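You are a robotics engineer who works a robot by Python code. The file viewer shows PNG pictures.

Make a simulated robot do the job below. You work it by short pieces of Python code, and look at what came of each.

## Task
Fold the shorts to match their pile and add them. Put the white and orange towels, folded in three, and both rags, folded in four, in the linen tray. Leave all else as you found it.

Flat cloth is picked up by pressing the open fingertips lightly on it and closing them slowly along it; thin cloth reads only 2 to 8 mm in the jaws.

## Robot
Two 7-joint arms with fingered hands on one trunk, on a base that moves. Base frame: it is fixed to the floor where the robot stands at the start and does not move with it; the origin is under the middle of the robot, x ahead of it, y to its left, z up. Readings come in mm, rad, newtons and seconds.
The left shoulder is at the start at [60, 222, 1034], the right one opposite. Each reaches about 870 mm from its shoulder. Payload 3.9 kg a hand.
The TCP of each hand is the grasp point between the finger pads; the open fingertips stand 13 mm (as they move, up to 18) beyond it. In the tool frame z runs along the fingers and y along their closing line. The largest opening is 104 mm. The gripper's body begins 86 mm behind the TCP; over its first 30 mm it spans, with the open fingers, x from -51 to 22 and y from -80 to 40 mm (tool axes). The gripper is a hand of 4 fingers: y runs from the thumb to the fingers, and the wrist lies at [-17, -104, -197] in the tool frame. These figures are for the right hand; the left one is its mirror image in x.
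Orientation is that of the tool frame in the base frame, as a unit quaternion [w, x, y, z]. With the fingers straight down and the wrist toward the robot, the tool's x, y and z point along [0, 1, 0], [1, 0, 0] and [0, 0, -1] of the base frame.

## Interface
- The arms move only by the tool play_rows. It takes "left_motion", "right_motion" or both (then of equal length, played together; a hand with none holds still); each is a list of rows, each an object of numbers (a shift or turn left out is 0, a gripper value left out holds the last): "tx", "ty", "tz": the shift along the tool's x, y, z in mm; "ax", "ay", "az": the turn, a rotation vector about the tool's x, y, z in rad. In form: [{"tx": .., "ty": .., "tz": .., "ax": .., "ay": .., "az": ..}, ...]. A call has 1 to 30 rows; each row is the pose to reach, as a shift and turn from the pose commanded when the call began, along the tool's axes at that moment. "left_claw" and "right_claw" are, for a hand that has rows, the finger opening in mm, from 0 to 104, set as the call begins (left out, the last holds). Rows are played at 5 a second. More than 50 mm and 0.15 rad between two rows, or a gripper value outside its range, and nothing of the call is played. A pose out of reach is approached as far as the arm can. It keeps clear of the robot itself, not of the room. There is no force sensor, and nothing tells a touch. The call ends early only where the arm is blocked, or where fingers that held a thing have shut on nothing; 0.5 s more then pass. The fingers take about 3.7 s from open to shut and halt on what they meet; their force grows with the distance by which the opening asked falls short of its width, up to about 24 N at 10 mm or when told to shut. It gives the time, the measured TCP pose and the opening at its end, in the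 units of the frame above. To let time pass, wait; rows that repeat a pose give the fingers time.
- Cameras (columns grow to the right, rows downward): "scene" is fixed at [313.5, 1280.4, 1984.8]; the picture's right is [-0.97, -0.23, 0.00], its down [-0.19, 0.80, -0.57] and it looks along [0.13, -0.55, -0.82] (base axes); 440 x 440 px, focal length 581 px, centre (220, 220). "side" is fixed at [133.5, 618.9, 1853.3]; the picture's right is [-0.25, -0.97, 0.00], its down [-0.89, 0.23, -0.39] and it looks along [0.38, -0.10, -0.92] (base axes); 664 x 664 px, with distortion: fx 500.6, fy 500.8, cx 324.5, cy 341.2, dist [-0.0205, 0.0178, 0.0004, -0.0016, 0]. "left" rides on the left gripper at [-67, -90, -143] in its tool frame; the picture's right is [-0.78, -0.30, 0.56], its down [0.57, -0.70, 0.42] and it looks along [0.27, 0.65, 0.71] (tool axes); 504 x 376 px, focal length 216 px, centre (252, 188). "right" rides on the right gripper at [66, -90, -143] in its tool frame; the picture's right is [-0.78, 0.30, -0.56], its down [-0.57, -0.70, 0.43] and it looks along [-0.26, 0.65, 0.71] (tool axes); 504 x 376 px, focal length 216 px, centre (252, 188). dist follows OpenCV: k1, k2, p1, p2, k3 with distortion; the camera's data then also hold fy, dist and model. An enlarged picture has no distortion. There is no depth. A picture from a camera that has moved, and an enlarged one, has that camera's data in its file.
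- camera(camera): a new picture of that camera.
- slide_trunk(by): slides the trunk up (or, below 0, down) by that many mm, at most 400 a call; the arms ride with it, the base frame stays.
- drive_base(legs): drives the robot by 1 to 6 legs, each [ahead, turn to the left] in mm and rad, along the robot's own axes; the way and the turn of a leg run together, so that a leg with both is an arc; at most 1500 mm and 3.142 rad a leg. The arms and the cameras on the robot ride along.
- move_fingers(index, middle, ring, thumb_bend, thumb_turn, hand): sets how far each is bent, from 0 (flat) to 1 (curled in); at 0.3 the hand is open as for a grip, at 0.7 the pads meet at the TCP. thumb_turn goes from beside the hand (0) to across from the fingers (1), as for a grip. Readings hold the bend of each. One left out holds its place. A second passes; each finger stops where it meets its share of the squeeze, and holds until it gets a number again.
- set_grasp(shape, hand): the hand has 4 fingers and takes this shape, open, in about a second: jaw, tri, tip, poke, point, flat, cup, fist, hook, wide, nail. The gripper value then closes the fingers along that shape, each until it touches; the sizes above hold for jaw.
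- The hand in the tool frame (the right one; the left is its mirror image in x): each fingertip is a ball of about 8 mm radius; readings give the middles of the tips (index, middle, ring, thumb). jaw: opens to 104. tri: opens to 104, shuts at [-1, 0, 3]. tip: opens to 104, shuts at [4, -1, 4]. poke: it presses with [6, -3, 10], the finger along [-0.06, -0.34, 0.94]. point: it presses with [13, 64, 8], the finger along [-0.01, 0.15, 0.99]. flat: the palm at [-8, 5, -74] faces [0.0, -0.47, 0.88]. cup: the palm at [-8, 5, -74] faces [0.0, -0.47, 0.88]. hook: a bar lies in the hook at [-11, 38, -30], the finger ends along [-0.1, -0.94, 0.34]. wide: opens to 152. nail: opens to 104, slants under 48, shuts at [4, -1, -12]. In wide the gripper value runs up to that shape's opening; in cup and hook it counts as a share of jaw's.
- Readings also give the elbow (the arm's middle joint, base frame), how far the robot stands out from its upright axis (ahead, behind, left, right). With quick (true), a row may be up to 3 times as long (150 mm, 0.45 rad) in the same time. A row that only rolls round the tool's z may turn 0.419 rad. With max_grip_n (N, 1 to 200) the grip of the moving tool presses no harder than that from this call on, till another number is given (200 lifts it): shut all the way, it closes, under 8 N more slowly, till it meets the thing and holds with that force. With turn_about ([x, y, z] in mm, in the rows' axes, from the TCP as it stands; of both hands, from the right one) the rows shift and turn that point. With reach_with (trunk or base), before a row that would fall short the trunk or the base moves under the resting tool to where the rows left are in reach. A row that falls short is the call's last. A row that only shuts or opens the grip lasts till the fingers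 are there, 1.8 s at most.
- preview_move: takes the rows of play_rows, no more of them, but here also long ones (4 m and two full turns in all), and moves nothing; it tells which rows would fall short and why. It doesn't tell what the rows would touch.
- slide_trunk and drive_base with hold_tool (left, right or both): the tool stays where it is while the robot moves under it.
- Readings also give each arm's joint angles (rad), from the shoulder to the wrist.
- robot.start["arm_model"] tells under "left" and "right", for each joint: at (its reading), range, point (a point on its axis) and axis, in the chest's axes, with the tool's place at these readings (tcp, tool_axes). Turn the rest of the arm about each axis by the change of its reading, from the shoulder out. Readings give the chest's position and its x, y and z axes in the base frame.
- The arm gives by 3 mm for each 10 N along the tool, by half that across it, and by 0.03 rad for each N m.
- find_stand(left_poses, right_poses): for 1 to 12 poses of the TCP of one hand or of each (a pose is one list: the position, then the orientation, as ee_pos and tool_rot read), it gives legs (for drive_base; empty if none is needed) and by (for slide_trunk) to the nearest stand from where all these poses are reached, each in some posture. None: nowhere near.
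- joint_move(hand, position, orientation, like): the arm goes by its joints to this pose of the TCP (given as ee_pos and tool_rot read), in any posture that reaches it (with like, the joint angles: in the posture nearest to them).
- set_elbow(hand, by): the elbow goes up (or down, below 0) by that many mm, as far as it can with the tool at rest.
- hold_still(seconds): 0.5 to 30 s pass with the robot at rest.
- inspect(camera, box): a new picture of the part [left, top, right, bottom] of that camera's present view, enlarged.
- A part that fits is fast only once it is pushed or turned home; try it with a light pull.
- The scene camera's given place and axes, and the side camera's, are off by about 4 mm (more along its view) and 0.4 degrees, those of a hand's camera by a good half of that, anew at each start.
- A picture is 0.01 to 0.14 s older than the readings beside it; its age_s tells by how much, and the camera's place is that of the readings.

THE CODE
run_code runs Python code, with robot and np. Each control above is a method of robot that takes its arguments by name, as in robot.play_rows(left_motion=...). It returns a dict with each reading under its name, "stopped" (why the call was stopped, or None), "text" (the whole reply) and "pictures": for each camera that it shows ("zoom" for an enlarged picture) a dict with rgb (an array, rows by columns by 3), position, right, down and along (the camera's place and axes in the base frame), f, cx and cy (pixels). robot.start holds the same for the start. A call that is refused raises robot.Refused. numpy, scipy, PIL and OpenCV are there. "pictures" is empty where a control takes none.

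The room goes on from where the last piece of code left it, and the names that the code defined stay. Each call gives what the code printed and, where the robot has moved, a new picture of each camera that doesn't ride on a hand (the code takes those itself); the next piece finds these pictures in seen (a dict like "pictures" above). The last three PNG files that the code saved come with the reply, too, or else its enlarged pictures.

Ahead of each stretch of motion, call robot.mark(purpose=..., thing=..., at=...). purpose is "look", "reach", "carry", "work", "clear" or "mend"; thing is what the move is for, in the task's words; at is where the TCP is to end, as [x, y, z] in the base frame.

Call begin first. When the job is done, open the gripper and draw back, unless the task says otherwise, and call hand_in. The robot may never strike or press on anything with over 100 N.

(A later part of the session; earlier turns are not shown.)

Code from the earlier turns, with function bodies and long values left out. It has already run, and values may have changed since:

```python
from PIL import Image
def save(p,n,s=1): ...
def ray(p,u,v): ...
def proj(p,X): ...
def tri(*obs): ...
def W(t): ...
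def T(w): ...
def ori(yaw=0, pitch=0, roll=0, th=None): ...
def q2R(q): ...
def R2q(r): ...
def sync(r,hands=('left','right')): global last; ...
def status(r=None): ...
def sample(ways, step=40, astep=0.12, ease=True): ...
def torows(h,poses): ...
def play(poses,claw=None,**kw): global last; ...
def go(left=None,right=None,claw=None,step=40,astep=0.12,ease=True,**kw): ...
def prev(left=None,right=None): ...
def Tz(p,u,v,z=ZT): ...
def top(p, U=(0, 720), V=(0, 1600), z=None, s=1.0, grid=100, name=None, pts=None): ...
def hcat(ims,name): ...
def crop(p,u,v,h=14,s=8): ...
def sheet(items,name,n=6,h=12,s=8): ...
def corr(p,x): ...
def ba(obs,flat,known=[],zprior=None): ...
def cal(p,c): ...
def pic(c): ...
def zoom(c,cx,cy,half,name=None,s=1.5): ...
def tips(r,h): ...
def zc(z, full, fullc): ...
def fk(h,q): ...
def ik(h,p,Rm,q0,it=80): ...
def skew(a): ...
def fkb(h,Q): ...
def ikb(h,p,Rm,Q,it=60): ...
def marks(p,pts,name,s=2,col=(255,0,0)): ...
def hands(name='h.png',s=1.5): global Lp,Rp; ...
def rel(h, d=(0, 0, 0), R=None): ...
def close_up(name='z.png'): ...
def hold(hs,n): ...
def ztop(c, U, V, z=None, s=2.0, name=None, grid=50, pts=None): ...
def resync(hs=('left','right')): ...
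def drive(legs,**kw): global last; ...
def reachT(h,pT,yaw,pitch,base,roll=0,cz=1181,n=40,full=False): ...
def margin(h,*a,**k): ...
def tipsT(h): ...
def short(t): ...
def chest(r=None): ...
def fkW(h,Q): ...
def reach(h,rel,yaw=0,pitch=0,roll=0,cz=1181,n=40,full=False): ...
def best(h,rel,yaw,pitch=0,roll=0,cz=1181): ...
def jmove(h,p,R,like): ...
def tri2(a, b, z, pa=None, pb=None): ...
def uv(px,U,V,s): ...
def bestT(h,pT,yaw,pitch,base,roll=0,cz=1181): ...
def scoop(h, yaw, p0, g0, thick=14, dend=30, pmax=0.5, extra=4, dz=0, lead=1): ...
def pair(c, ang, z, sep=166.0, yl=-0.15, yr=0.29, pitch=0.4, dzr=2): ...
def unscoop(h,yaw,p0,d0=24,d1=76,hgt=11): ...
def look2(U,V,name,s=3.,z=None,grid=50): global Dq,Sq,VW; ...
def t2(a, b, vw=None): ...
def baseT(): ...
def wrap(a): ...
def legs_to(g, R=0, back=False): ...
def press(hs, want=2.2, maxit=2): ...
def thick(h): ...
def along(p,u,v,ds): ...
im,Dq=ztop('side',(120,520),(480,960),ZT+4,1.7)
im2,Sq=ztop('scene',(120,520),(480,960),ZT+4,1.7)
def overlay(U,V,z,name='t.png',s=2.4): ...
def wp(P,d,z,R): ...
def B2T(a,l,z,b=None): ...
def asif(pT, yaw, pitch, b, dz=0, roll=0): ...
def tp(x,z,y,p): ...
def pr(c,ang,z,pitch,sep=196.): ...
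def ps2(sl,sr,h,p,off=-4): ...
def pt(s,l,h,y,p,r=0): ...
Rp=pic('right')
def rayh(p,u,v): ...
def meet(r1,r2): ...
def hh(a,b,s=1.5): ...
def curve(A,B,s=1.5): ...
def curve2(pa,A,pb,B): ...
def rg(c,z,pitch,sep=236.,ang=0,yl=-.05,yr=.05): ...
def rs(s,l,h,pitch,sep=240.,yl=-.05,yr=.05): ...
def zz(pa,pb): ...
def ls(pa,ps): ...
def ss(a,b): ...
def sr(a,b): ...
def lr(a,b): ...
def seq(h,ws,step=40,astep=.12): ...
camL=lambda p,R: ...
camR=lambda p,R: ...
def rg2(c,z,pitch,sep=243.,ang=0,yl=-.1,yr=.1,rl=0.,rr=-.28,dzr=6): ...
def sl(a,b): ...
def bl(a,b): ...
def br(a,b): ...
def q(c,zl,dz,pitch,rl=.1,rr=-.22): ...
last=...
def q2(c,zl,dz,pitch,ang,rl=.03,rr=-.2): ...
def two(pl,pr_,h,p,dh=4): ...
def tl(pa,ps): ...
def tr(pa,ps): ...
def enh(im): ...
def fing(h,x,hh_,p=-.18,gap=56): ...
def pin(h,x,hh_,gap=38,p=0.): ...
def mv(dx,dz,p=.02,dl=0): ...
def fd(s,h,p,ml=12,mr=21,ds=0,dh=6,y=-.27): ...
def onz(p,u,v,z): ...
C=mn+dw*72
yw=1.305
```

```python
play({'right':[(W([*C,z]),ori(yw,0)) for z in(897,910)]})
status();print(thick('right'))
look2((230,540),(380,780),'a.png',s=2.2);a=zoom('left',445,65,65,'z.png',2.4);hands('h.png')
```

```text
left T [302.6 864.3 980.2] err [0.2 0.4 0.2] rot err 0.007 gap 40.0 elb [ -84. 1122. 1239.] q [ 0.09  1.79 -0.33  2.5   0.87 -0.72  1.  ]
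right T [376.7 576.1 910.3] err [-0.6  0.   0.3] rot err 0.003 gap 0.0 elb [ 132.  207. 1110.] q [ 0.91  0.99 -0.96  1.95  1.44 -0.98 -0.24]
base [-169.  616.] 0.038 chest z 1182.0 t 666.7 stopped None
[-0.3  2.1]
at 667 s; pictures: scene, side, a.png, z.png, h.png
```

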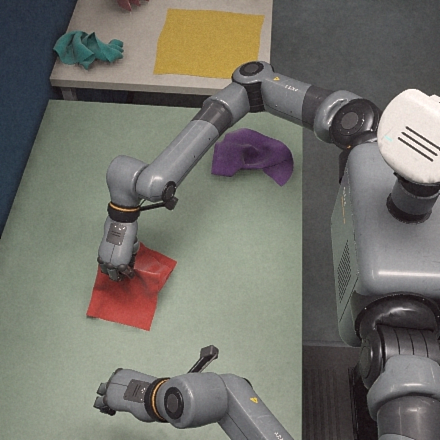

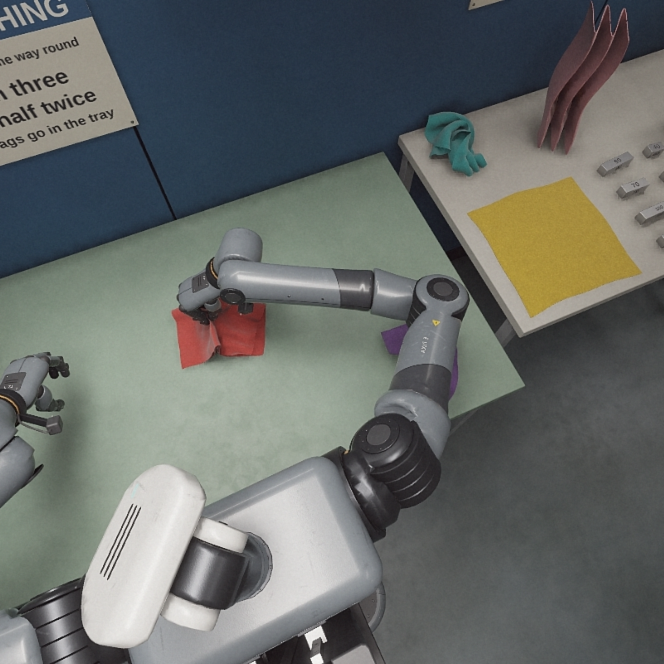

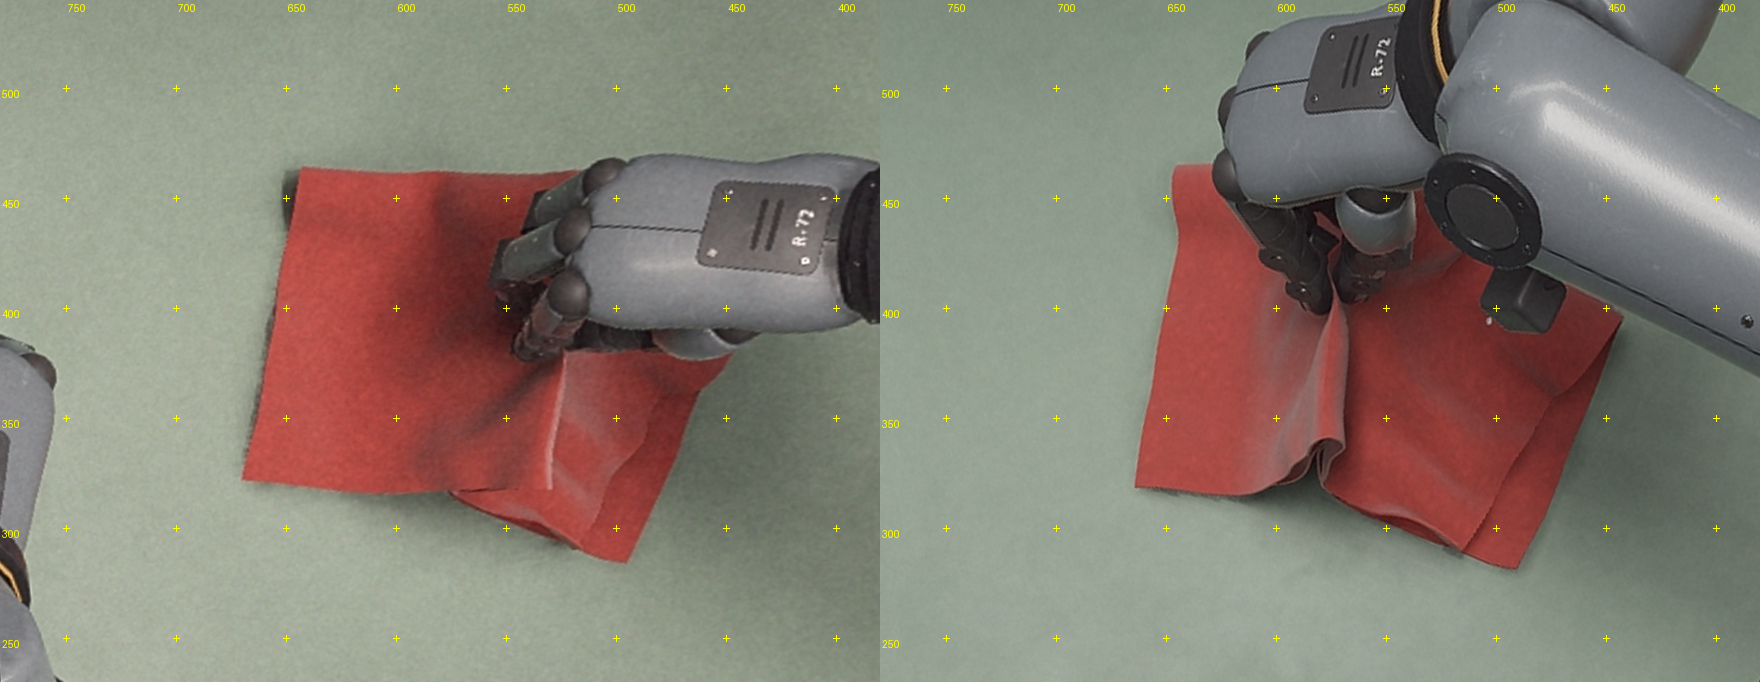

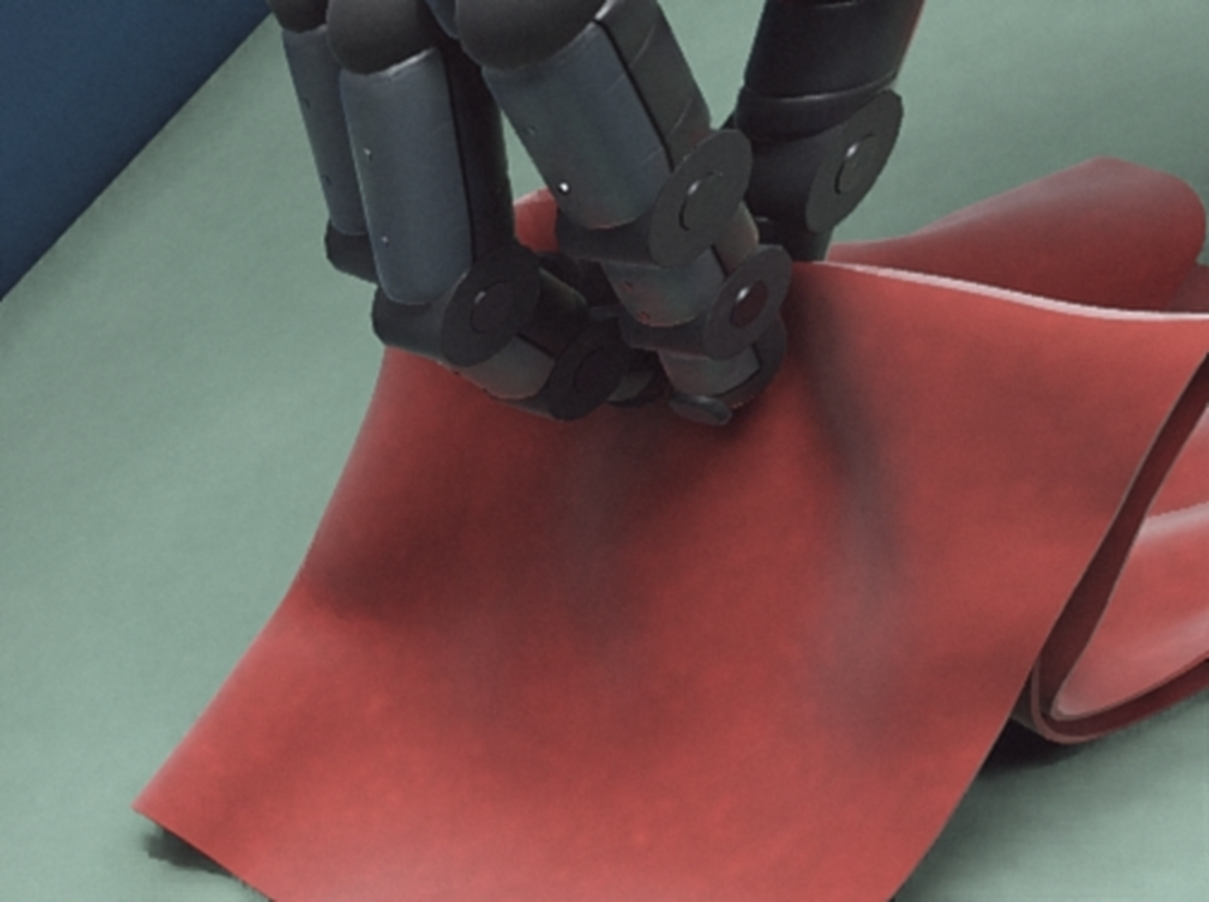

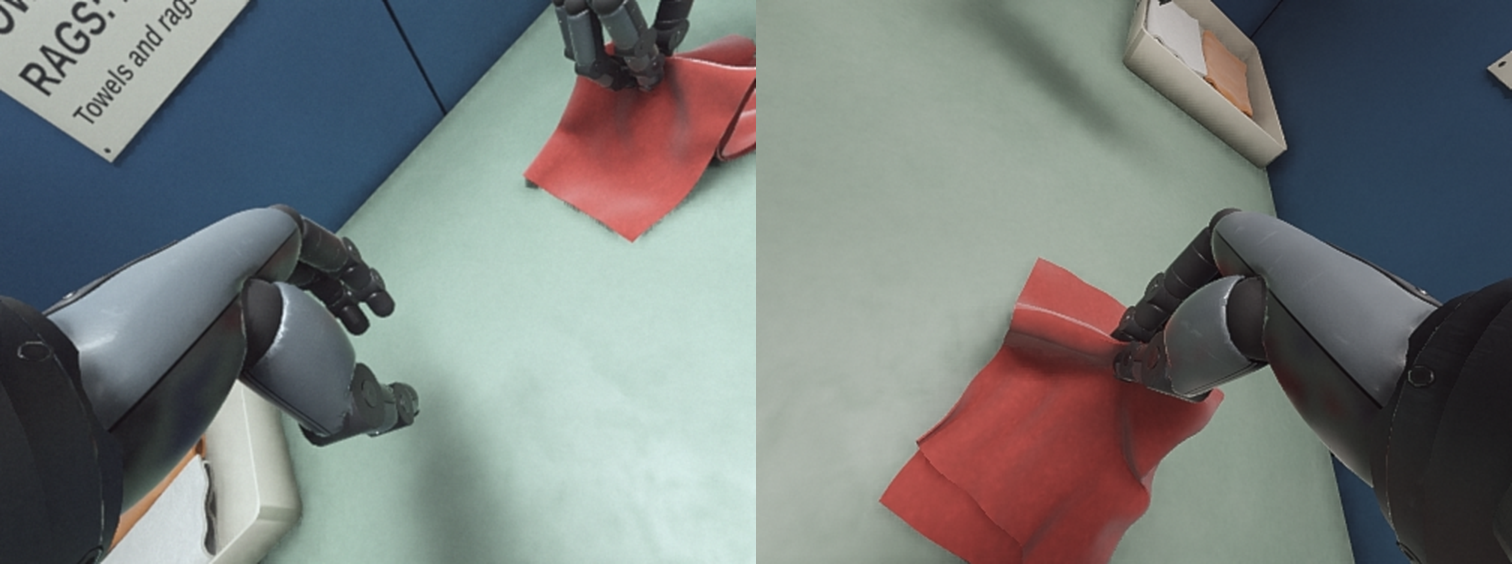

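```python
play({'right':[(W([*C,z]),ori(yw,0)) for z in(922,938,950)]})
status();print(thick('right'))
look2((260,540),(420,720),'a.png',s=3,z=860);a=zoom('left',435,65,75,'z.png',2.4);hands('h.png')
```

```text
left T [302.7 864.3 980.3] err [0.3 0.4 0.3] rot err 0.006 gap 40.0 elb [ -84. 1122. 1239.] q [ 0.09  1.79 -0.33  2.5   0.87 -0.72  1.  ]
right T [376.5 576.1 950.6] err [-0.8 -0.1  0.6] rot err 0.002 gap 0.0 elb [ 135.  204. 1126.] q [ 0.95  1.01 -0.91  1.98  1.5  -1.04 -0.22]
base [-169.  616.] 0.038 chest z 1182.0 t 667.8 stopped None
[-0.3  2.1]
at 668 s; pictures: scene, side, a.png, z.png, h.png
```

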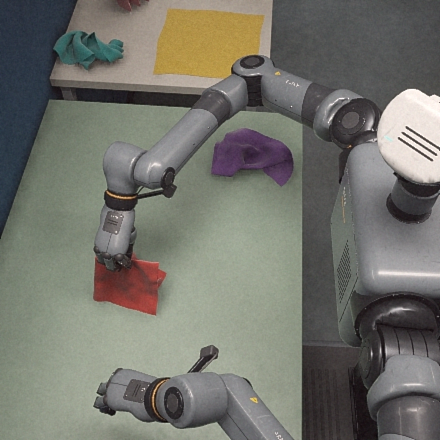

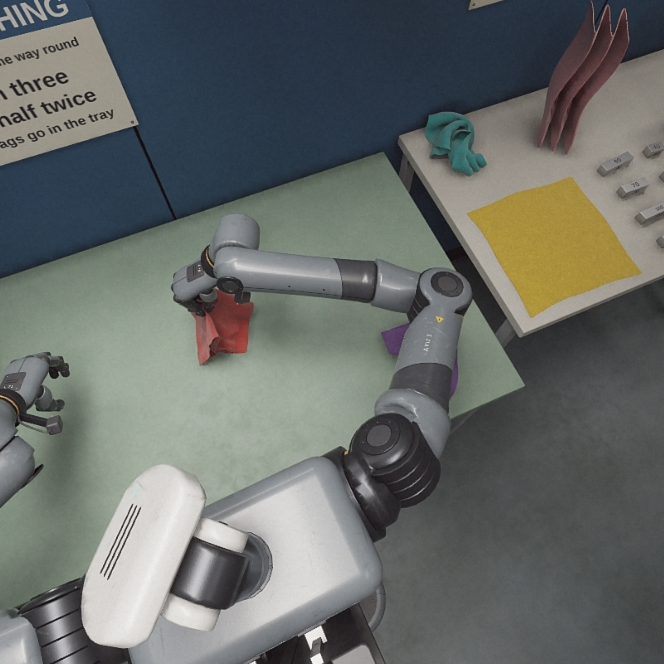

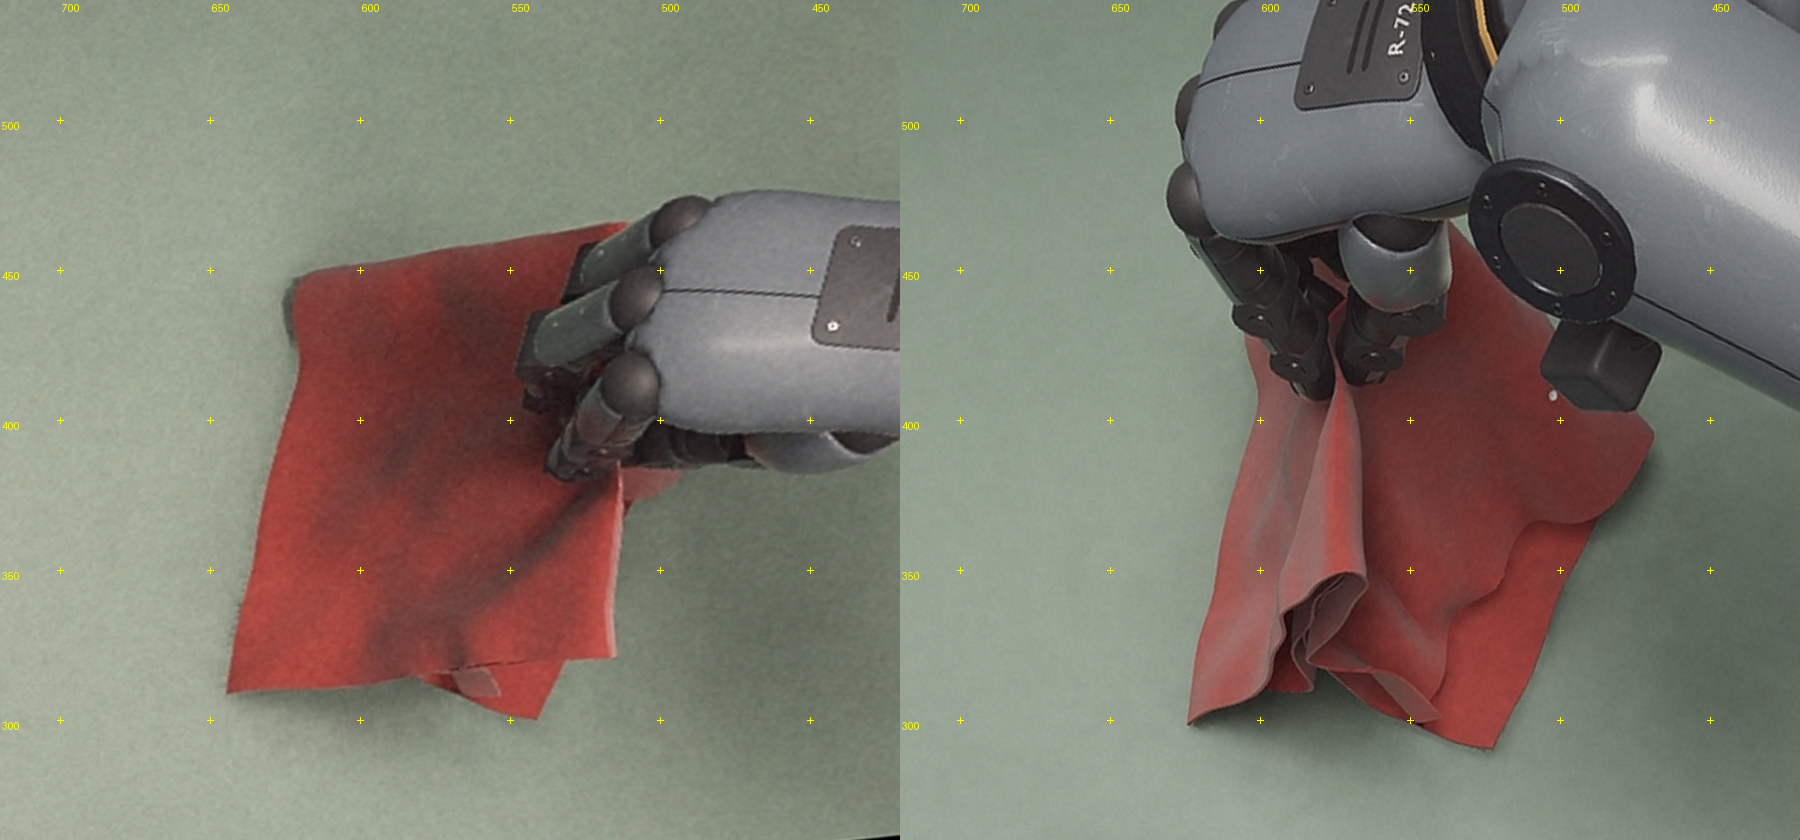

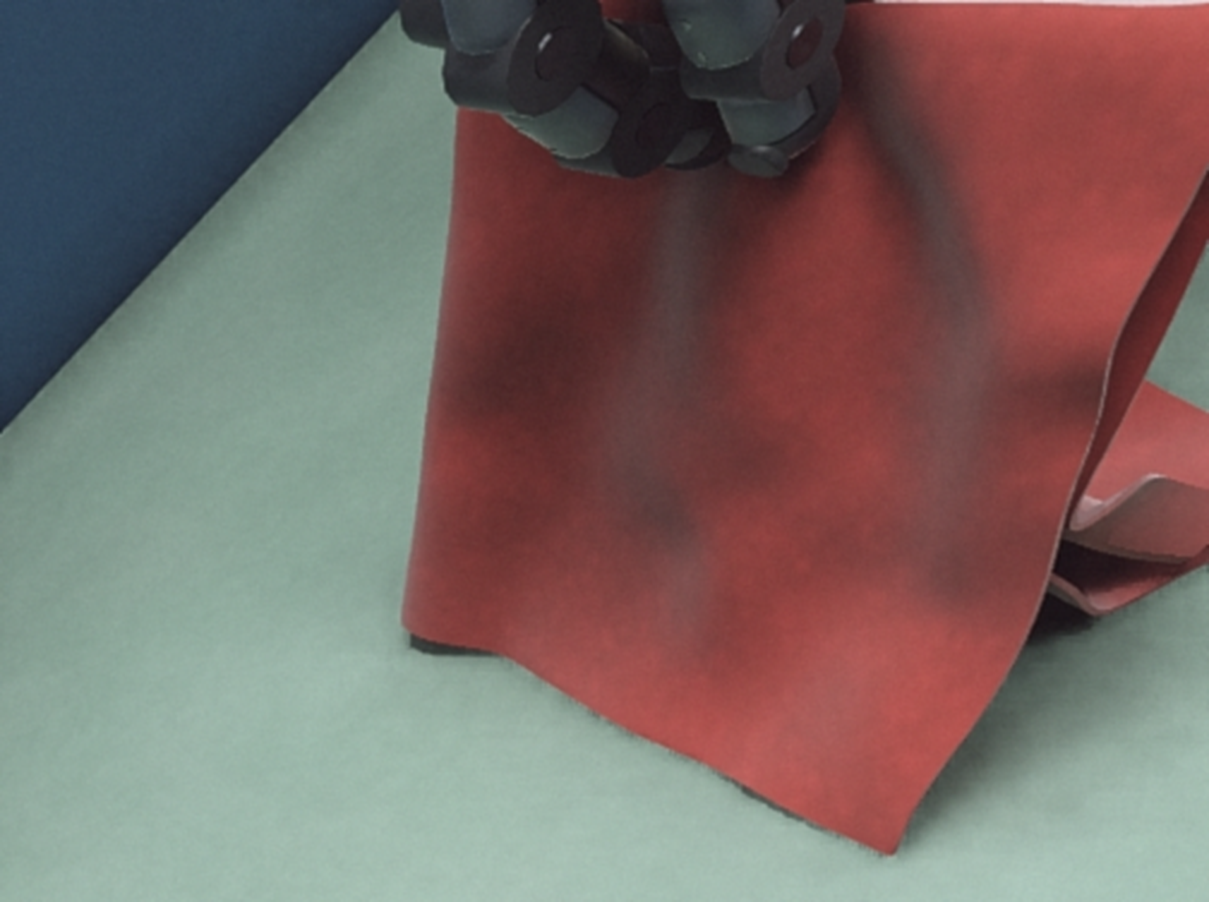

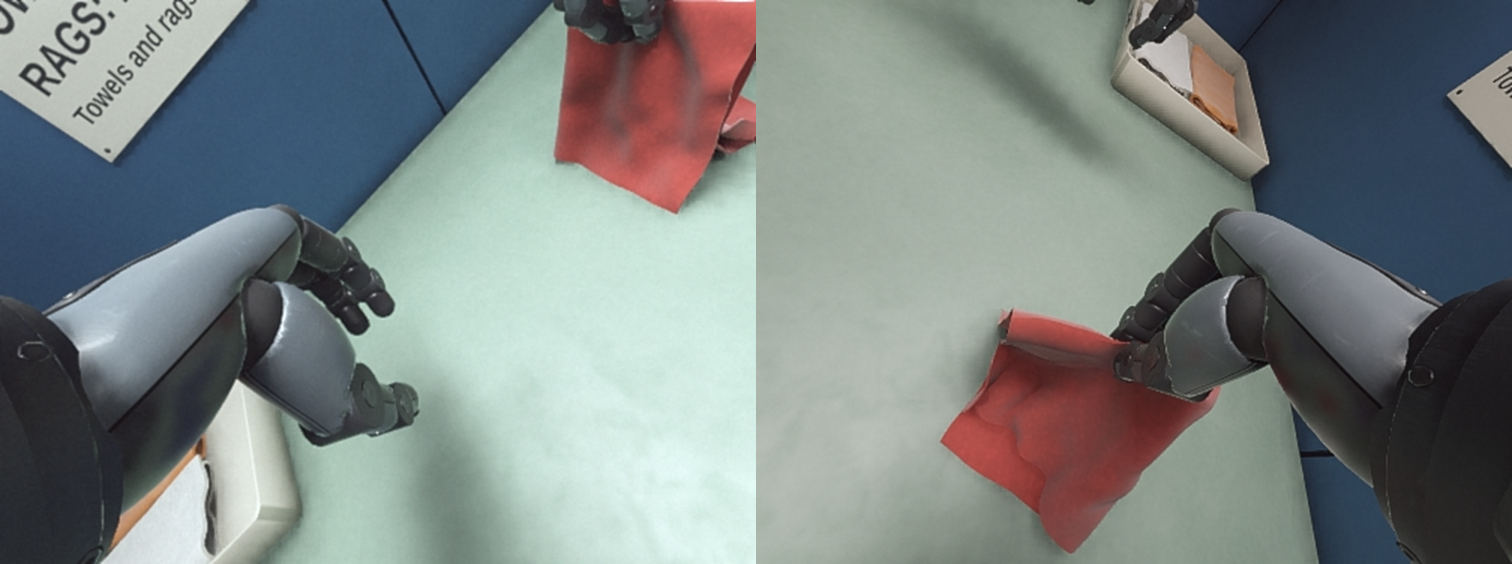

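```python
robot.mark(purpose='carry',thing='red rag',at=[float(x) for x in W([458,1225,868])])
go(right=[(W([*C,1055]),ori(yw+.1,.1))],step=30)
status();print(thick('right'))
look2((280,560),(420,700),'a.png',s=3,z=950);a=zoom('right',200,255,100,'z.png',2);hands('h.png')
```

```text
left T [302.6 864.2 980.3] err [0.3 0.3 0.3] rot err 0.006 gap 40.0 elb [ -84. 1122. 1239.] q [ 0.09  1.79 -0.33  2.5   0.87 -0.72  1.  ]
right T [ 376.7  576.2 1055.3] err [-0.7  0.1  0.3] rot err 0.004 gap 0.0 elb [ 140.  202. 1155.] q [ 1.04  1.05 -0.72  1.96  1.75 -1.17 -0.33]
base [-169.  616.] 0.038 chest z 1182.0 t 669.6 stopped None
[-0.3  2.1]
at 671 s; pictures: scene, side, a.png, z.png, h.png
```

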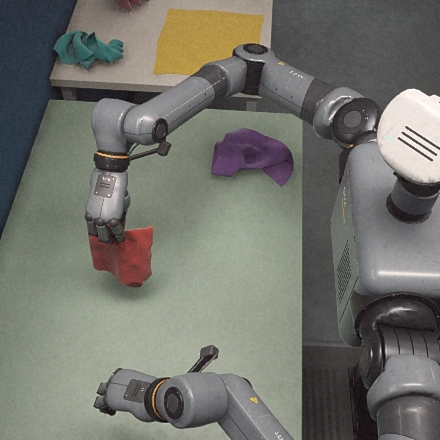

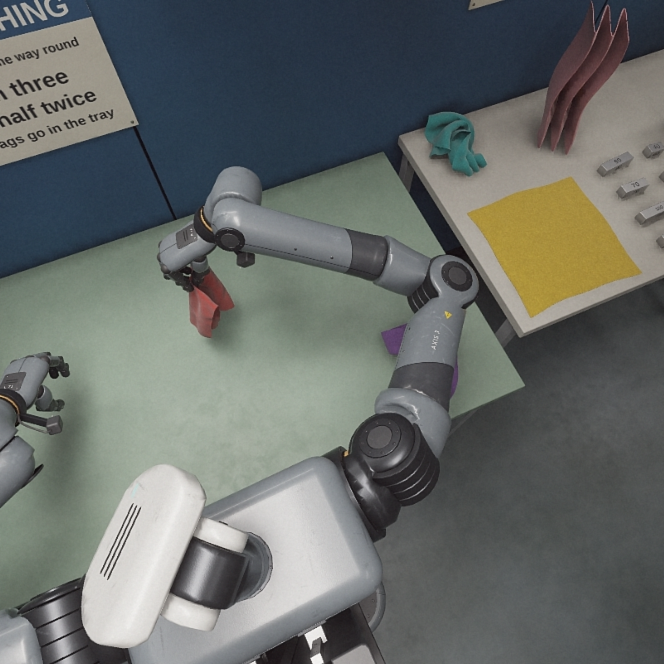

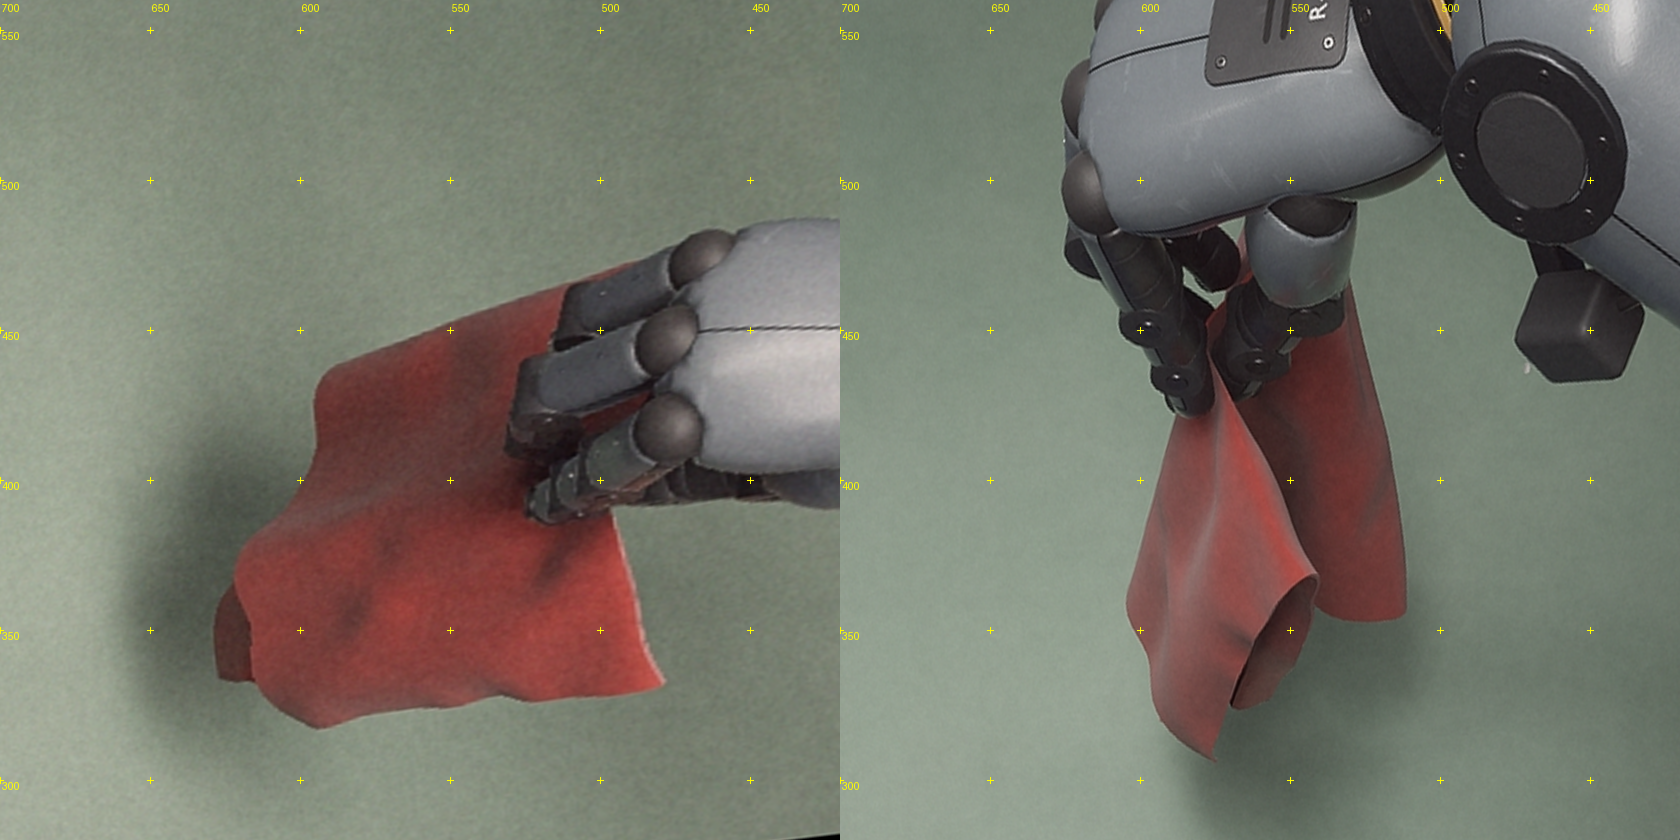

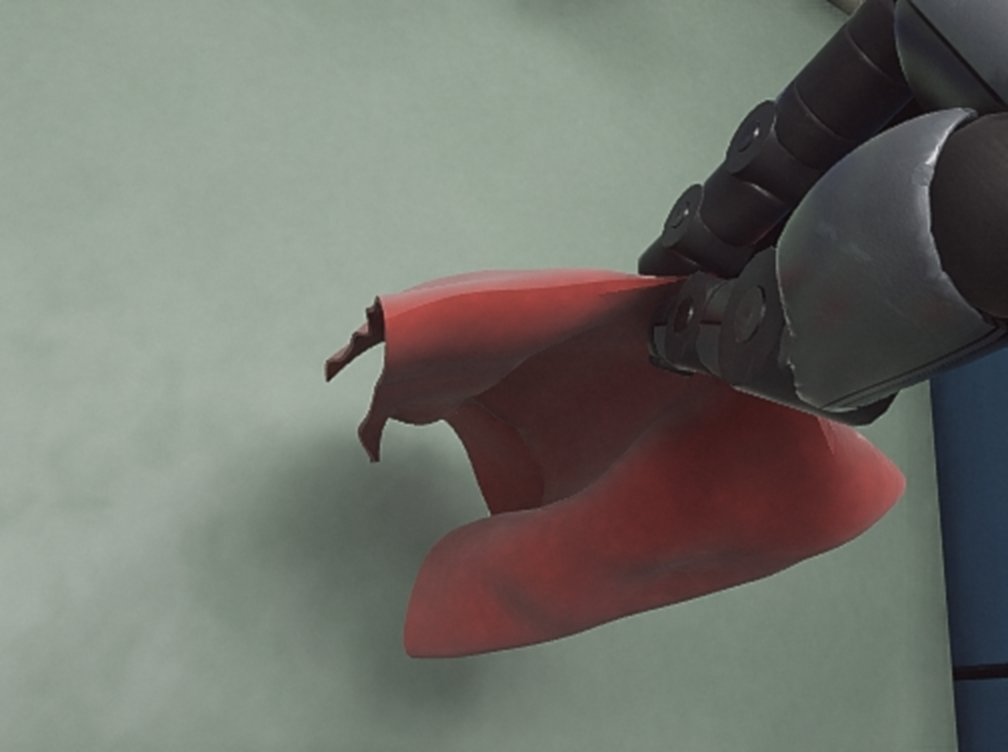

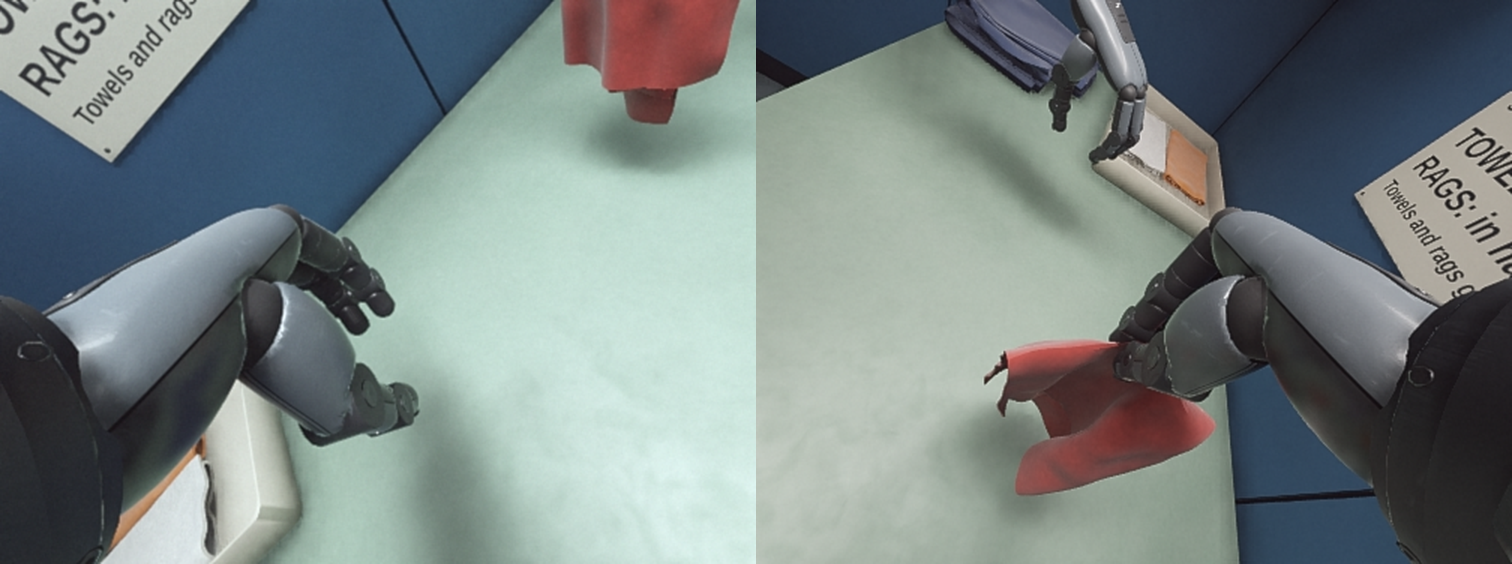

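```python
Lz=zoom('left',430,45,45);Rz_=zoom('right',200,255,70)
hcat([Image.fromarray(np.clip((p['rgb']/255.)**.65*255,0,255).astype(np.uint8)).resize((1008,752),Image.LANCZOS) for p in(Lz,Rz_)],'z.png')
print('finger-side near corner',t2((318,728),(1213,760)))
print('ridge near end',t2((665,682),(1317,575)))
print(Sq['rgb'].shape,Dq['rgb'].shape)
def onT(p,pts,k=1.):
    return [tuple((proj(p,[W(q)])[0]*k).round(0)) for q in pts]
```

```text
finger-side near corner (array([322.5, 577.3, 918.6]), 0.4)
ridge near end (array([ 314.9,  539.7, 1043.8]), 0.6)
(440, 440, 3) (664, 664, 3)
at 671 s; pictures: none, as the robot has not moved
```

View /workdir/runs/start0/z.png

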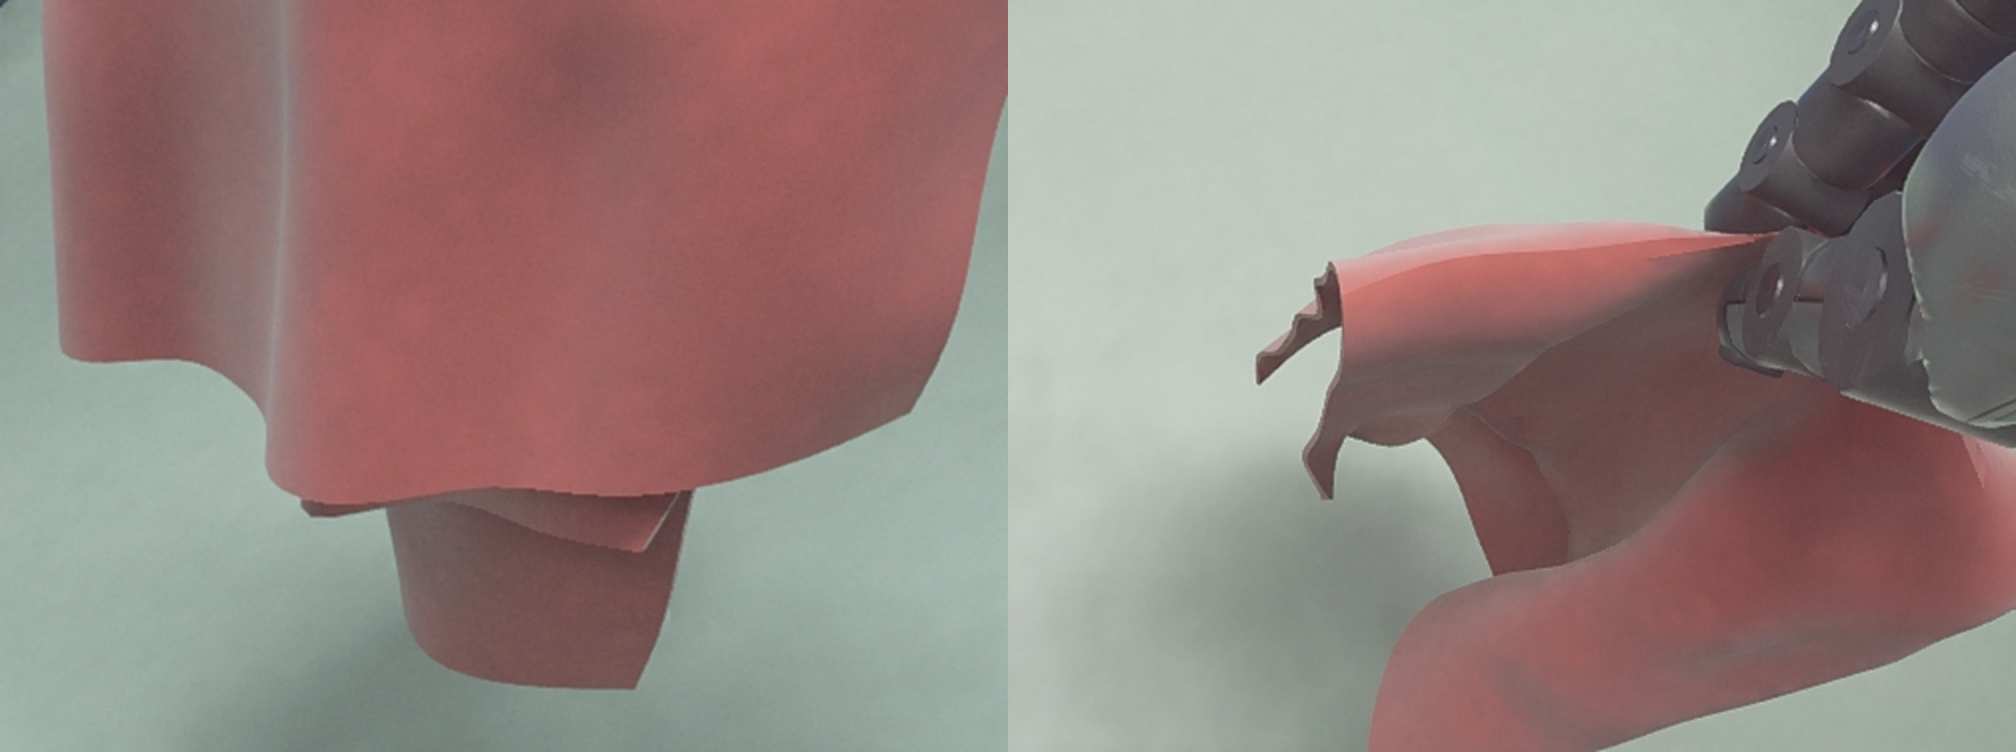

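```python
def rL(u,v): return rayh(Lz,u/2,v/2)
def rR(u,v): return rayh(Rz_,(u-1008)/2,v/2)
def rS(a):
    U,V,s,z,w,pa,pb=VW
    if a[0]<w: q=uv(a,U,V,s);c=pa
    else: q=uv((a[0]-w,a[1]),U,V,s);c=pb
    o=np.array(c['position'],float);d=W([q[0],q[1],z])-o;return o,d/np.linalg.norm(d)
def mt(a,b):
    p,e=meet(a,b);return T(p).round(0),round(e,1)
print('outer finger corner',mt(rL(910,412),rS((318,728))),mt(rL(910,412),rR(1258,383)))
print('lowest corner',mt(rL(635,688),rS((220,680))),mt(rL(635,688),rR(1328,498)),mt(rL(635,688),rS((1232,706))))
print('mid corner',mt(rL(643,550),rR(1328,498)),mt(rL(643,550),rR(1258,383)),mt(rL(643,550),rS((1232,706))))
b0=zoom('right',200,255,100)
print('tube end',mt(rayh(b0,408/2,652/2),rS((1405,613))))
print('ridge far end',mt(rayh(b0,905/2,482/2),rS((630,262))))
print('finger tube end',mt(rL(62,352),rS((320,378))))
```

```text
outer finger corner (array([329., 565., 894.]), np.float64(4.3)) (array([329., 582., 907.]), np.float64(12.1))
lowest corner (array([351., 582., 862.]), np.float64(1.9)) (array([363., 577., 856.]), np.float64(13.8)) (array([366., 573., 854.]), np.float64(15.0))
mid corner (array([362., 573., 877.]), np.float64(7.3)) (array([340., 591., 894.]), np.float64(8.8)) (array([360., 572., 877.]), np.float64(4.3))
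tube end (array([387., 515., 899.]), np.float64(9.7))
ridge far end (array([ 441.,  555., 1053.]), np.float64(5.0))
finger tube end (array([445., 574., 913.]), np.float64(2.2))
at 671 s; pictures: 1394_zoom.png
```

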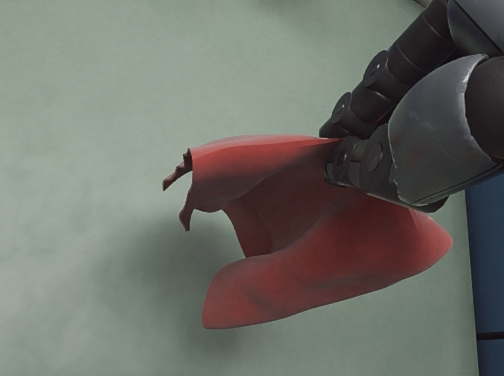

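```python
print(last['stands out'])
P1=(W([468,770,1078]),ori(1.52,.1))
b0=baseT();bt=np.array([-182,604,1.56]);be=np.array([-177,1095,1.56])
ch=[P1]
for k in np.linspace(.2,1,5):
    ch.append(asif([468,770,1078],1.52,.1,b0+(bt-b0)*k))
lay=[([470,1255,1023],1.57,0),([470,1315,985],1.57,-.1),([470,1385,935],1.57,-.25),([470,1450,878],1.57,-.35),([470,1470,872],1.57,-.35)]
ch+=[asif(p,y,q,be) for p,y,q in lay]
print(short(prev(None,ch)))
```

```text
[590.0, 240.0, 580.0, 500.0]
every row is in reach
at 671 s; pictures: scene, side
```

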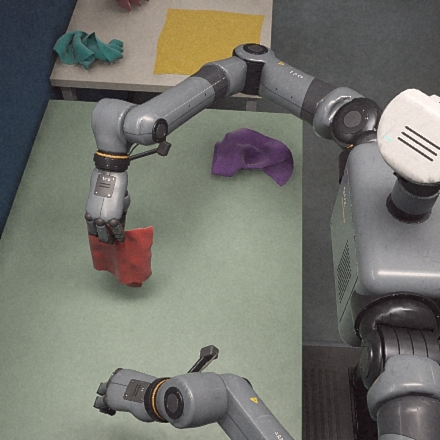

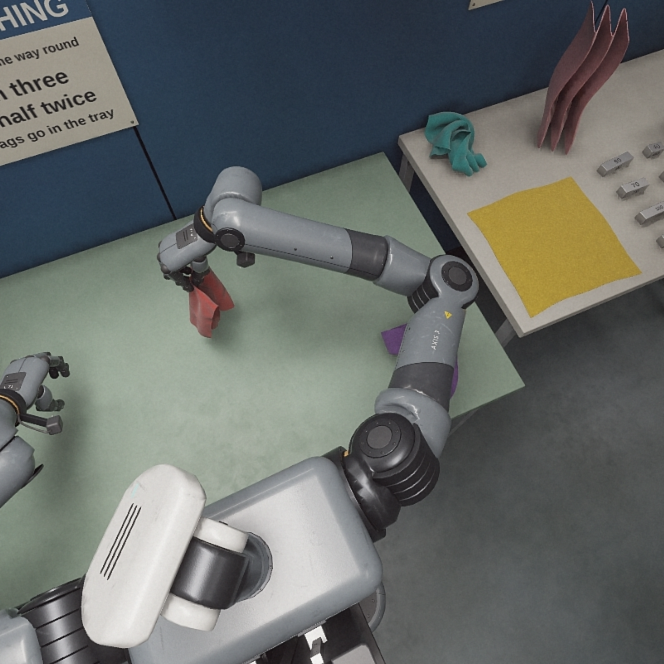

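```python
for u,v in[(1215,133),(1275,68),(1335,5)]:
    o,d=rayh(Rp,(u-756)/1.5,v/1.5);oT=T(o);dT=T(o+d)-oT;print((oT+dT*(715-oT[0])/dT[0]).round(0))
import os,glob
print(os.getcwd(),len(os.listdir('.')))
a=zoom('right',200,60,60,'z.png',2)
```

```text
[ 715. 1660.  873.]
[ 715. 1664. 1120.]
[ 715. 1657. 1304.]
/workdir/runs/start0 24
at 671 s; pictures: z.png
```

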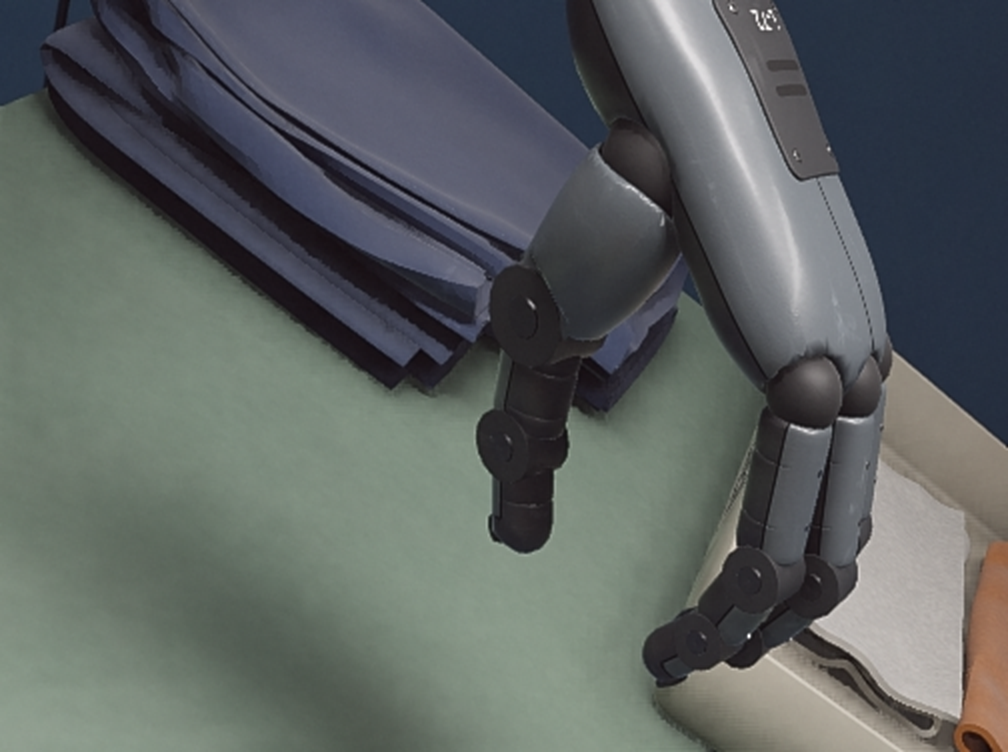

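```python
be=np.array([-177,1010,1.56])
lay=[([470,1240,1023],1.57,0),([470,1300,985],1.57,-.1),([470,1370,935],1.57,-.25),([470,1435,878],1.57,-.35),([470,1455,872],1.57,-.35),([470,1480,900],1.57,-.3)]
t=short(prev(None,ch[:6]+[asif(p,y,q,be) for p,y,q in lay]));print(t)
if t.startswith('every'):
    go(right=[P1],step=34)
    r=drive([[-20,1.52]],hold_tool='right');status();print(thick('right'),last['stands out']);hands('h.png')
```

```text
every row is in reach
left T [  26.6 1103.6  979.7] err [-4.   2.4 -0.3] rot err 0.003 gap 40.0 elb [-436. 1056. 1242.] q [ 0.11  1.8  -0.35  2.51  0.87 -0.71  1.01]
right T [ 466.6  775.  1078.2] err [0. 0. 0.] rot err 0.000 gap 0.0 elb [ 287.  359. 1211.] q [ 0.79  1.54 -0.54  1.84  1.91 -1.04 -0.32]
base [-175.  609.] 0.729 chest z 1181.3 t 679.6 stopped None
[-0.3  3.1] [640.0, 240.0, 580.0, 560.0]
at 681 s; pictures: scene, side, h.png
```

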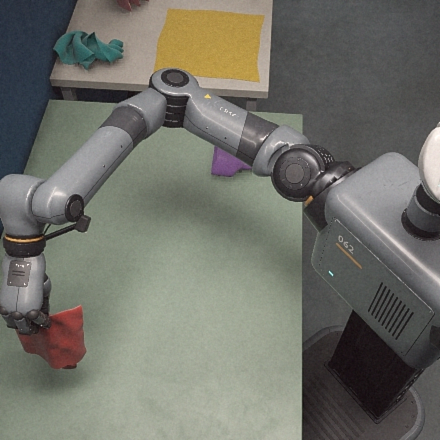

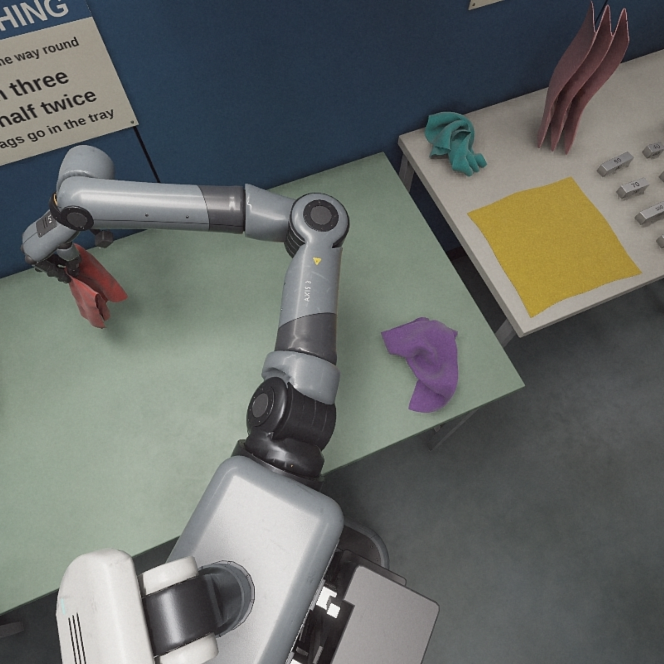

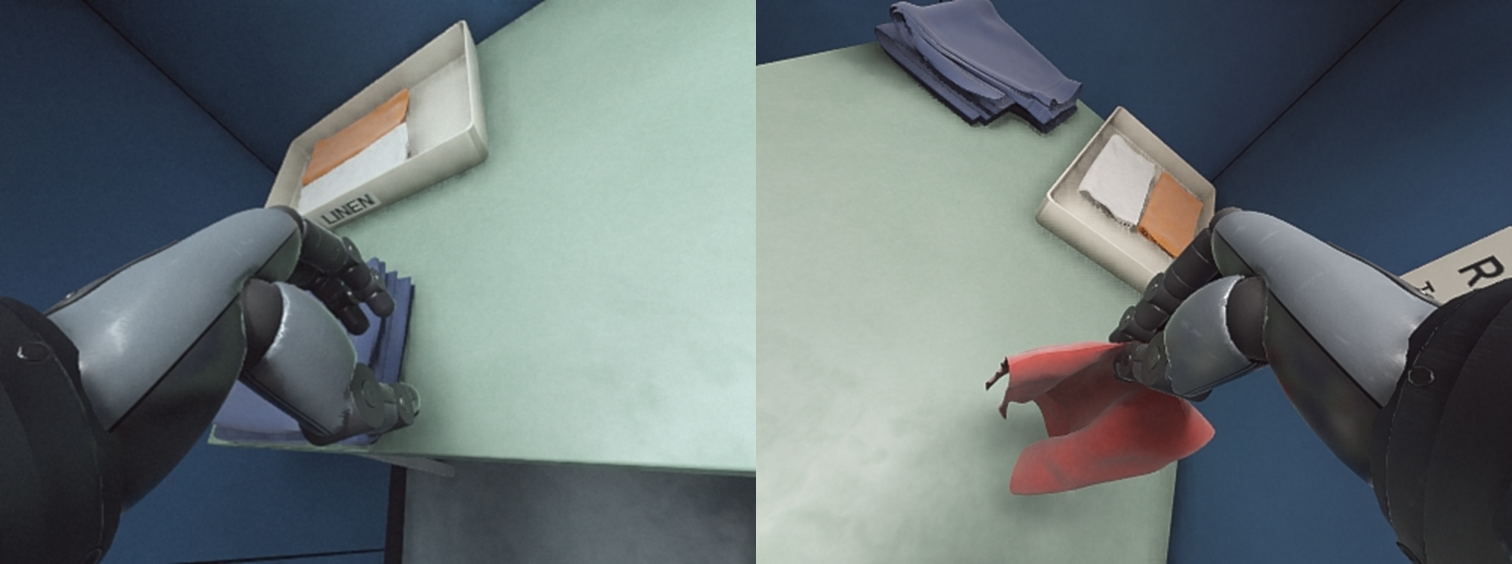

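```python
print(r['text'][:900])
```

```text
clock: 679.6
left_ee_pos: [212.7, 1213.6, 979.7]
left_tool_rot: [0.024, 0.477, 0.878, 0.043]
left_finger_gap: 40.0
left_shape: jaw
left_bend: [0.55, 0.55, 0.55, 0.55, 1.0]
left_fingertips: [[-9.7, 27.7, 3.8], [11.3, 28.6, 3.5], [32.6, 27.9, -0.1], [1.0, -29.1, 3.3]]
left_joint angles: [0.112, 1.805, -0.347, 2.508, 0.871, -0.71, 1.011]
left_elbow: [-238.1, 1099.0, 1241.9]
right_ee_pos: [696.1, 953.0, 1078.2]
right_tool_rot: [-0.003, -0.053, 0.997, 0.051]
right_finger_gap: 0.0
right_shape: jaw
right_bend: [0.7, 0.71, 0.72, 0.7, 1.0]
right_fingertips: [[6.5, 1.6, 4.6], [-11.2, 4.2, 5.2], [-29.5, 0.7, 1.2], [-1.5, -9.7, 3.1]]
right_joint angles: [0.787, 1.541, -0.538, 1.843, 1.909, -1.038, -0.323]
right_elbow: [579.0, 515.1, 1211.0]
trunk travel left (down, up): [-634.0, 306.0]
robot x, y, heading: [86.1, 695.1, 0.876]
stands out: [640.0, 240.0, 580.0, 560.0]
chest position: [84.2, 695.4, 11
at 681 s; pictures: none, as the robot has not moved
```

```python
print(r['text'][900:]);print(robot.start['arm_model']['right'] if False else [ (j['range']) for j in (robot.start['arm_model']['right']['joints'] if 'joints' in robot.start['arm_model']['right'] else [])])
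```

```text
81.3]
chest axes: [[0.6411, 0.7674, -0.0001], [-0.7674, 0.6411, -0.0001], [0.0, 0.0001, 1.0]]
cut short: leg 1
[]
at 681 s; pictures: none, as the robot has not moved
```

```python
r=drive([[-8,1.56-baseT()[2]]],hold_tool='right');status();print(thick('right'),last['stands out'],r['text'][-60:])
```

```text
left T [-230.3 1137.6  979.6] err [-1.6  3.4 -0.4] rot err 0.009 gap 40.0 elb [-617.  880. 1242.] q [ 0.12  1.8  -0.35  2.51  0.88 -0.71  1.  ]
right T [ 467.8  773.5 1078.3] err [0. 0. 0.] rot err 0.000 gap 0.0 elb [ 215.  447. 1372.] q [ 0.77  2.51 -1.12  1.92  2.86 -0.77 -1.  ]
base [-180.  604.] 1.217 chest z 1181.7 t 689.7 stopped None
[-0.3  3.1] [550.0, 240.0, 580.0, 650.0] , 0.2079, -0.0001], [-0.0001, 0.0002, 1.0]]
cut short: leg 1
at 690 s; pictures: scene, side
```

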